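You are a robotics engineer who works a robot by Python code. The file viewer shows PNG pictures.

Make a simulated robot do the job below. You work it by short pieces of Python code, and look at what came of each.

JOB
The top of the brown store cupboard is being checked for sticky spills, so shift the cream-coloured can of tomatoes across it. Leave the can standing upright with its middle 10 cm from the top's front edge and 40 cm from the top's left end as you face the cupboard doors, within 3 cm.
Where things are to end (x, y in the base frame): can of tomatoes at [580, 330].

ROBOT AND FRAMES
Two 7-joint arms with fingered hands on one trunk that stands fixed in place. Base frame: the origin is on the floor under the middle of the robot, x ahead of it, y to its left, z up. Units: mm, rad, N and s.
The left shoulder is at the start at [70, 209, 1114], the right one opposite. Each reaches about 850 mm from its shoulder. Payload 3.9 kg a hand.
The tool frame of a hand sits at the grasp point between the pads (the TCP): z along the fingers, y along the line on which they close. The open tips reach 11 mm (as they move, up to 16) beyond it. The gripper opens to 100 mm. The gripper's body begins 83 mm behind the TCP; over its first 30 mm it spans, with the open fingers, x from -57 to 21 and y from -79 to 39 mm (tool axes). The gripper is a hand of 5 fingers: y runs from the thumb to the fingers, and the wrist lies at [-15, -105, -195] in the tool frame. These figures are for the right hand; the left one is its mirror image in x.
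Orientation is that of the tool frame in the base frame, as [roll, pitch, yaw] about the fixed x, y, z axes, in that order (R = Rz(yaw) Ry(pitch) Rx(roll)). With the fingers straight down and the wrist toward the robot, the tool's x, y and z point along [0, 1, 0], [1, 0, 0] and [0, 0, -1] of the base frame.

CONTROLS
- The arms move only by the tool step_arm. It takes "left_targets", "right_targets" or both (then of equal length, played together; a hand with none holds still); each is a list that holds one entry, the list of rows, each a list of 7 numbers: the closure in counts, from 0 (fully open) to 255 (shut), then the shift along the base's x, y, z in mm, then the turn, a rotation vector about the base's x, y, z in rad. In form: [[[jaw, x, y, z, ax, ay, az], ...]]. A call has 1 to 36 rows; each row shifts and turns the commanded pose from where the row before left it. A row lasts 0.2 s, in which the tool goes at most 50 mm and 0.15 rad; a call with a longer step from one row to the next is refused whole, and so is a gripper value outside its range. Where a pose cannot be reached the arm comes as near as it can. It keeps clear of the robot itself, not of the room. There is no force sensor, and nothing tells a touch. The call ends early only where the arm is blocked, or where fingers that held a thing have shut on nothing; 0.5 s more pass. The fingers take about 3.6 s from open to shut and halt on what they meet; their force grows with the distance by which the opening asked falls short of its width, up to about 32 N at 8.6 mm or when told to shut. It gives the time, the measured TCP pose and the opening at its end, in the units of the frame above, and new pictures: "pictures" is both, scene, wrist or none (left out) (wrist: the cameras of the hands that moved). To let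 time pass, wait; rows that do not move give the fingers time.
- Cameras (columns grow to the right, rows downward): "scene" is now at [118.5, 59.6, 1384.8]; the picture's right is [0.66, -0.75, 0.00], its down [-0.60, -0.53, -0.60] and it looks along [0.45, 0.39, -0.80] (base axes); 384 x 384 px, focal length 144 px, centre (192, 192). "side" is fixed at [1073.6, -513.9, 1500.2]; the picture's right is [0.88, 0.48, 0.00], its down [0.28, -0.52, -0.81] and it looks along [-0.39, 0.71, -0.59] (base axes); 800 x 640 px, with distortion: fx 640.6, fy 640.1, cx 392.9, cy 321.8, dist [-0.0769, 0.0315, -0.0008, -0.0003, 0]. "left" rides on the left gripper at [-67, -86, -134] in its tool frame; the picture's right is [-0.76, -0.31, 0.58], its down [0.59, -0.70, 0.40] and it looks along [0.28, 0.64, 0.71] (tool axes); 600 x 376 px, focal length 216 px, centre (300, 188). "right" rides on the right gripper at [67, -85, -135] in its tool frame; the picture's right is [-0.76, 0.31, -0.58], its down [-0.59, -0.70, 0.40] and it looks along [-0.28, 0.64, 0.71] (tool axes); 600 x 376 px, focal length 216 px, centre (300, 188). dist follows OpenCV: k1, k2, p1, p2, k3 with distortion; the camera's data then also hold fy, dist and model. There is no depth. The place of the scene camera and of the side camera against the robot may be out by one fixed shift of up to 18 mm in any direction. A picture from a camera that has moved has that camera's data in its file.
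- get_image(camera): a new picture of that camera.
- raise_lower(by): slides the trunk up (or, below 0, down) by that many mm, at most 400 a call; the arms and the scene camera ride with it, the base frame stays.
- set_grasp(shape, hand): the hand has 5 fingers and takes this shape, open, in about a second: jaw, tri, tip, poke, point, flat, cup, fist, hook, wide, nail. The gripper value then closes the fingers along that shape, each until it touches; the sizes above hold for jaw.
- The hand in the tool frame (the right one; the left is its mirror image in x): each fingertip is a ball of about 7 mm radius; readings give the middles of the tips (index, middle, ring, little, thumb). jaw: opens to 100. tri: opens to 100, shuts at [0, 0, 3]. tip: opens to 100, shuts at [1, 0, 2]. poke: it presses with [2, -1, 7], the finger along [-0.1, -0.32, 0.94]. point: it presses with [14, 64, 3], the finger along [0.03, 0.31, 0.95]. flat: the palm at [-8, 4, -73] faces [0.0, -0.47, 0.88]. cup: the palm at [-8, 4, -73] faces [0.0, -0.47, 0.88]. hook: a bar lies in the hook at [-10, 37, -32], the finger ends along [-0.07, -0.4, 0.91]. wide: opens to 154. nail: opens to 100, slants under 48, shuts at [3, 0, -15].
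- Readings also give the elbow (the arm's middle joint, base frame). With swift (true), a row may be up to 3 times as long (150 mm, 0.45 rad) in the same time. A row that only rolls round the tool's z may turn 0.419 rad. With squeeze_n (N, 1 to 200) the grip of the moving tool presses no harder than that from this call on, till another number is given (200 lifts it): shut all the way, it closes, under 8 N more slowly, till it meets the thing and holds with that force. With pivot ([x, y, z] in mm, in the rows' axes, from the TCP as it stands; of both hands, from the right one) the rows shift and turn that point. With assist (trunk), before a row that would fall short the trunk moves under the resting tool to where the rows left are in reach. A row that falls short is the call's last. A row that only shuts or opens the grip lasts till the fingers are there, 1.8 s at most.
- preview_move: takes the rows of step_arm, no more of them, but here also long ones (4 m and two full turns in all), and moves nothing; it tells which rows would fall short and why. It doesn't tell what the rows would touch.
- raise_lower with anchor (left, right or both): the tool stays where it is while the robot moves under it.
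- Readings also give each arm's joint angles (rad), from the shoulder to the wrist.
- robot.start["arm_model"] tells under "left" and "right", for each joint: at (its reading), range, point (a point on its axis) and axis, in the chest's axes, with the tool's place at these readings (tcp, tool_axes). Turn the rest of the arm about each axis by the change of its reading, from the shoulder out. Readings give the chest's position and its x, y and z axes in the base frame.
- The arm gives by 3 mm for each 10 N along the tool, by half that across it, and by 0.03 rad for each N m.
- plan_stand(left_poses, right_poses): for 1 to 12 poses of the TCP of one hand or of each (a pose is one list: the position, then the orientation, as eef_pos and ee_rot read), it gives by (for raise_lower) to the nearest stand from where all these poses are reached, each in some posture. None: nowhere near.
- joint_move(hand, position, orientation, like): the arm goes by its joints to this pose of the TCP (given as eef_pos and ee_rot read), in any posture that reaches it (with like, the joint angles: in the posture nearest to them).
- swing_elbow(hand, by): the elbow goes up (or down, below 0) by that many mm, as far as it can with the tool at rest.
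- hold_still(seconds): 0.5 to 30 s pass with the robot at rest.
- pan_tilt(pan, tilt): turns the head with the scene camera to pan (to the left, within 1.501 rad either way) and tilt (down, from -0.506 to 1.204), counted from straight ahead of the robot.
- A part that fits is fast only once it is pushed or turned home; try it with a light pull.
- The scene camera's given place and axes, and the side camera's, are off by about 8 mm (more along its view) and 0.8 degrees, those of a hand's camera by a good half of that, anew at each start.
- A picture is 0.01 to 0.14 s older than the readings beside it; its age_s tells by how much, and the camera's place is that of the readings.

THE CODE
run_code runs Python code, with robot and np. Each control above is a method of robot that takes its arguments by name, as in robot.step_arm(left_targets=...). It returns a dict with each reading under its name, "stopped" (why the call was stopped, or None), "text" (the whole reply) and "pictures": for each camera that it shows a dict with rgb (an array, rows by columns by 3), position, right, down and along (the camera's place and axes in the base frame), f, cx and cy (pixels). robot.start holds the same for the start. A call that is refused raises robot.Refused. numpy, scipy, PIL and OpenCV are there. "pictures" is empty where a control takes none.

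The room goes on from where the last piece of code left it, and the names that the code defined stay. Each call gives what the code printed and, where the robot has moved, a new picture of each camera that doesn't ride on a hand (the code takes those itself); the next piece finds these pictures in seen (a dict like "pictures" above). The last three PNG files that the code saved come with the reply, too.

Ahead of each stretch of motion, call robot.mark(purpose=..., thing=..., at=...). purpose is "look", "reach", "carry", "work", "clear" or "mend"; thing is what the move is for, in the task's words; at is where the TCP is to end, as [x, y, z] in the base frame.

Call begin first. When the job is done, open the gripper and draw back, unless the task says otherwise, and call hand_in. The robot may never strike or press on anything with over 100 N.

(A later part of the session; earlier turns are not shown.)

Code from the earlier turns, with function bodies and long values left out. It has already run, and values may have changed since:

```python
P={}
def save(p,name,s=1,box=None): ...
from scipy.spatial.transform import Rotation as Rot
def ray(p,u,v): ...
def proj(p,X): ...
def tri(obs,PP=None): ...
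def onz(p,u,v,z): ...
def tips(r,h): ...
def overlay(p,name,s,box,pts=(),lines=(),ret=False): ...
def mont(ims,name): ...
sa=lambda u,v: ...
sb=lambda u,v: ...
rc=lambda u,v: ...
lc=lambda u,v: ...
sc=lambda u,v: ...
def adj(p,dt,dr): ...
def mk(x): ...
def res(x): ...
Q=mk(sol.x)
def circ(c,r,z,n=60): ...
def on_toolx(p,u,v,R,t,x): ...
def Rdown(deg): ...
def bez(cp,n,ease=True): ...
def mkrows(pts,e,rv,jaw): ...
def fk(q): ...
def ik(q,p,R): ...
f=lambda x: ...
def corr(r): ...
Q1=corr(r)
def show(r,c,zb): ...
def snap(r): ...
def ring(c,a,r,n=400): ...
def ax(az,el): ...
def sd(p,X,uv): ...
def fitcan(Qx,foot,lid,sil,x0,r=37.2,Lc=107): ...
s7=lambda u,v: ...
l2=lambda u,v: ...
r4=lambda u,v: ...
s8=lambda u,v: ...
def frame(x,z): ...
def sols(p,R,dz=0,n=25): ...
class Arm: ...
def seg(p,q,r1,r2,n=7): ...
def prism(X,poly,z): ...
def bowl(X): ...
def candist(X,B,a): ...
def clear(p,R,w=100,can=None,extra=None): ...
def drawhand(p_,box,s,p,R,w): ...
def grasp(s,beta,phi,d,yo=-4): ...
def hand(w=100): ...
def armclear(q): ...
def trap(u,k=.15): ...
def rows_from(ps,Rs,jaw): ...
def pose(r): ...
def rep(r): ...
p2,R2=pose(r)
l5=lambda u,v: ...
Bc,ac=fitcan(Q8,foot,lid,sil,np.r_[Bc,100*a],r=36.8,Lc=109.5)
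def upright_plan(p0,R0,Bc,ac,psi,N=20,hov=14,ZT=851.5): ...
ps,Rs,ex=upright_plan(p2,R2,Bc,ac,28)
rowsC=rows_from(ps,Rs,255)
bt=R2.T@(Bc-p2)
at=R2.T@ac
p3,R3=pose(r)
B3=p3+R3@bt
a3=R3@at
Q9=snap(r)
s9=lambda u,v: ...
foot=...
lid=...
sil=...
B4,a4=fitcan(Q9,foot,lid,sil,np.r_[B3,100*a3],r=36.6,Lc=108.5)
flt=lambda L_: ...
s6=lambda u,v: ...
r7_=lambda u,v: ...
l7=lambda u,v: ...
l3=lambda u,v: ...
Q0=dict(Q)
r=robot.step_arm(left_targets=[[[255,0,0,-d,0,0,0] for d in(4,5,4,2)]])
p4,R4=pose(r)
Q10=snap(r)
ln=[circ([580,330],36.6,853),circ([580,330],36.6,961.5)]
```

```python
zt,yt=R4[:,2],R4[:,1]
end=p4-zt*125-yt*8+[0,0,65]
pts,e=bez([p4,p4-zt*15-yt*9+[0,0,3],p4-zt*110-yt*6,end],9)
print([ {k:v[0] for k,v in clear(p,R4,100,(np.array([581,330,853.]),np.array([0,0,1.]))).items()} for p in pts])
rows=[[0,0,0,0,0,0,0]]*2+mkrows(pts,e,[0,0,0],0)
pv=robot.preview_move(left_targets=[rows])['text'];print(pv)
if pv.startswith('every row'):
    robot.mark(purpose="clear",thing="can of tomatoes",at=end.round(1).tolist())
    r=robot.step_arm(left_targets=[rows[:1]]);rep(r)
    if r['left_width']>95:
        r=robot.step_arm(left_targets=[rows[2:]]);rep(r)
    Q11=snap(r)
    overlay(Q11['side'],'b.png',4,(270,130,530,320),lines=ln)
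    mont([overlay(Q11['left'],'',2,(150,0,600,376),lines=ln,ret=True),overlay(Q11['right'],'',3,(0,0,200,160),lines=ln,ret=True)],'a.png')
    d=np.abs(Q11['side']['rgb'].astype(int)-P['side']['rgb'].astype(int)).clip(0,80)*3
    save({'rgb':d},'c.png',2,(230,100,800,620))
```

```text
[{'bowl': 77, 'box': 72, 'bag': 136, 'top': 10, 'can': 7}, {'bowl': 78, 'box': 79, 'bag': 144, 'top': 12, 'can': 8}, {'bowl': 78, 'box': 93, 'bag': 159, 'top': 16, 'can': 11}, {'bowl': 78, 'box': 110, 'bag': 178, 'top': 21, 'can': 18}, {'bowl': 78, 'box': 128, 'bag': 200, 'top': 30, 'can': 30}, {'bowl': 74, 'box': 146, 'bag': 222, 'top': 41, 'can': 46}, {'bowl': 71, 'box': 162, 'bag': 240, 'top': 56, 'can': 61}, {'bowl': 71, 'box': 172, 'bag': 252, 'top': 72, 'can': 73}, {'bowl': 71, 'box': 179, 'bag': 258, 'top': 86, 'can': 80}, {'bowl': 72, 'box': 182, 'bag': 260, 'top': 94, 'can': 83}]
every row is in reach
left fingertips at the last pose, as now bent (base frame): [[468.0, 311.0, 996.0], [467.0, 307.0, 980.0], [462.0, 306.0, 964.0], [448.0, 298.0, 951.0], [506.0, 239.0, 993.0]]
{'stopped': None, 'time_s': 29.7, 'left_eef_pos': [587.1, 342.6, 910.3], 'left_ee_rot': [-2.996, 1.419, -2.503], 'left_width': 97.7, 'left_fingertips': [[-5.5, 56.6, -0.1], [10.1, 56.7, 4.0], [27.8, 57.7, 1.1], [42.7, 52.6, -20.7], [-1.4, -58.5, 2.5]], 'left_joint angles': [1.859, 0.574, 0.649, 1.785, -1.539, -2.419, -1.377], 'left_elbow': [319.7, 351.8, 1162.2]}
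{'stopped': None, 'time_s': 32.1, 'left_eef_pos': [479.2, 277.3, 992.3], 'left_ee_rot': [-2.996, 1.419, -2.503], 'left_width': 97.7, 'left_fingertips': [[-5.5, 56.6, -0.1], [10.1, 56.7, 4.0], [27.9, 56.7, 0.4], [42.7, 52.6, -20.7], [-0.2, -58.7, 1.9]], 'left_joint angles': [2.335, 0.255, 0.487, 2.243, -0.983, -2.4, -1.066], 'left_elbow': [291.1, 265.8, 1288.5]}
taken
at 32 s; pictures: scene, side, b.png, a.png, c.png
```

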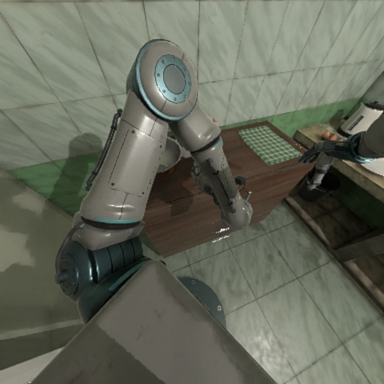

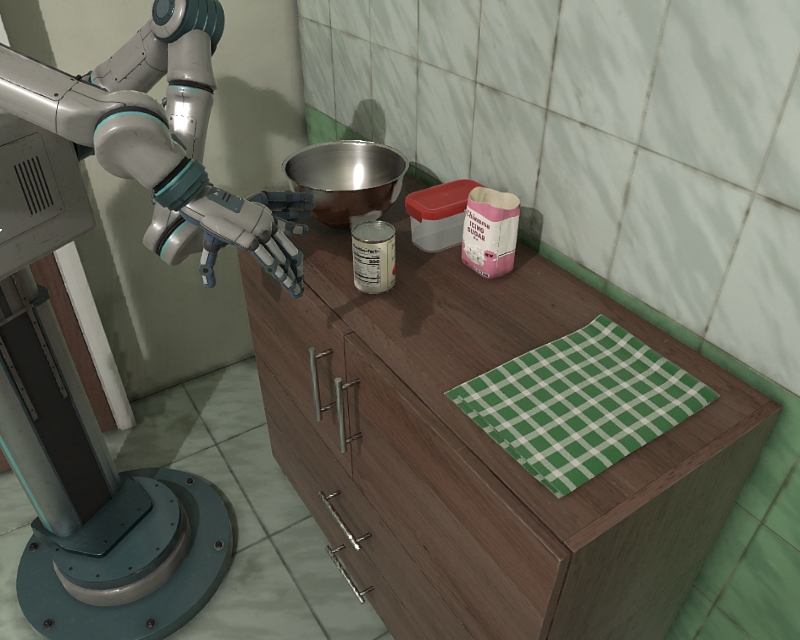

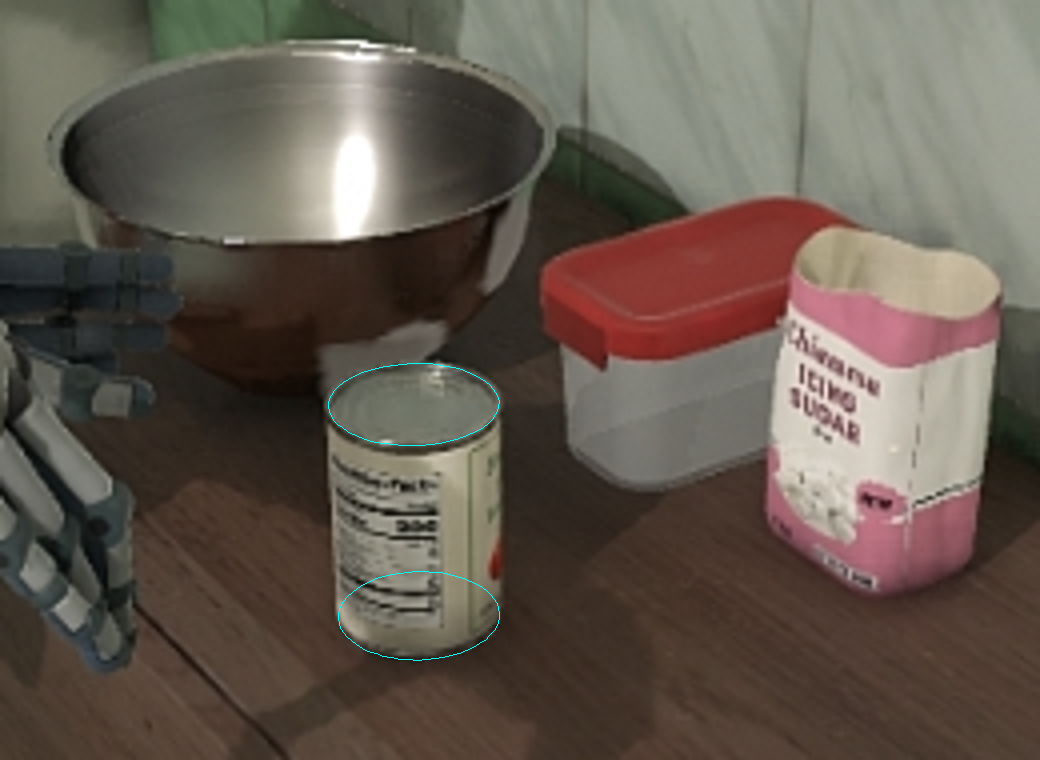

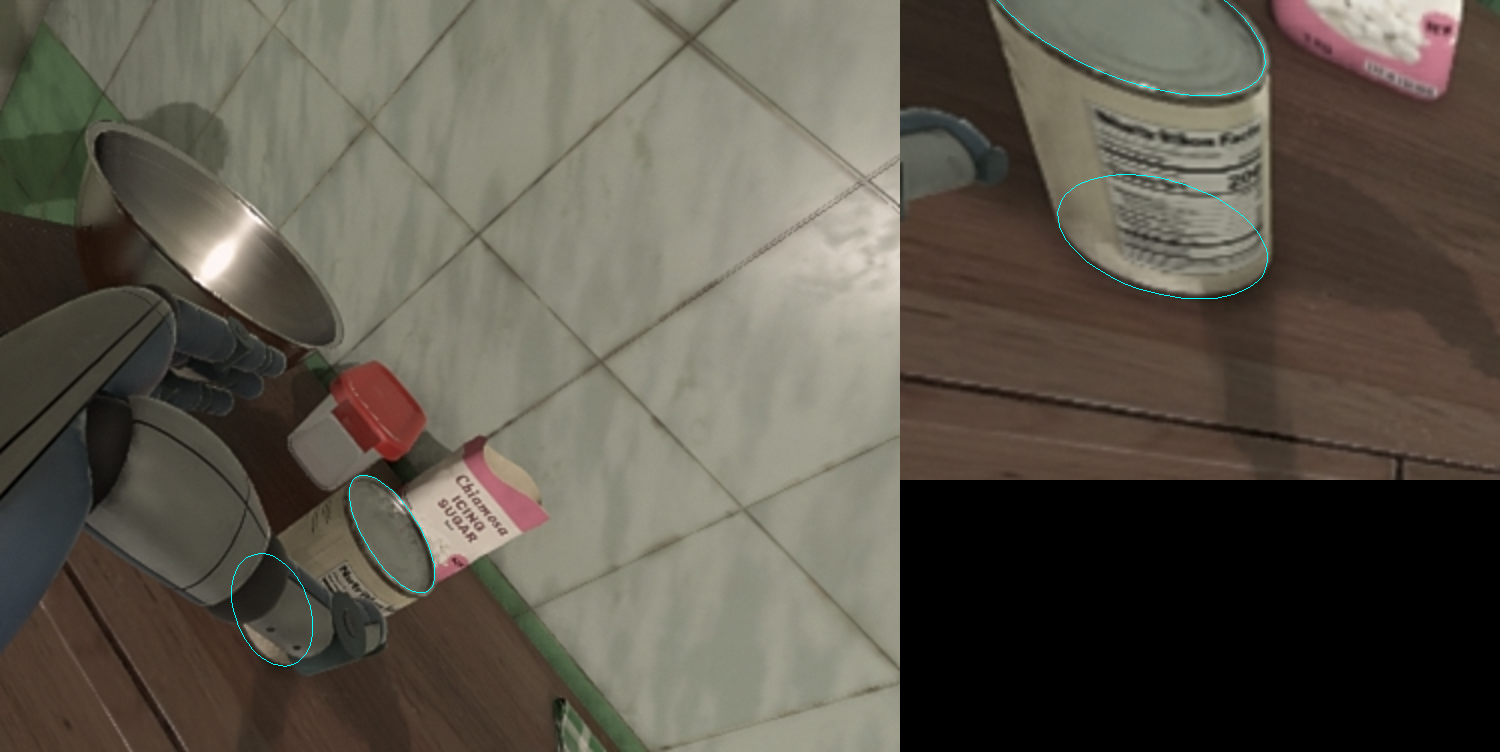

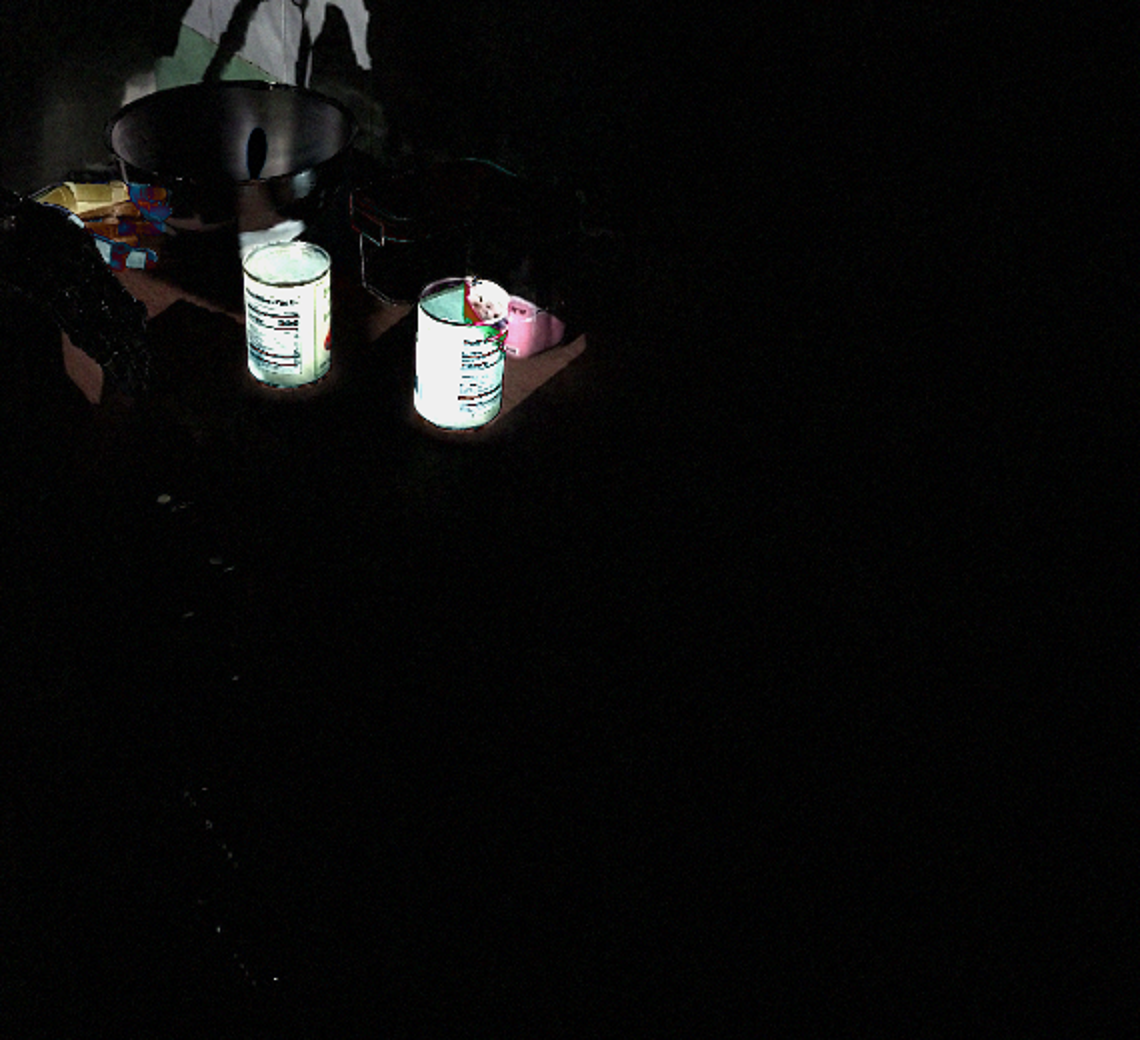

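Request:
hand_in()

```text
Handed in.
```

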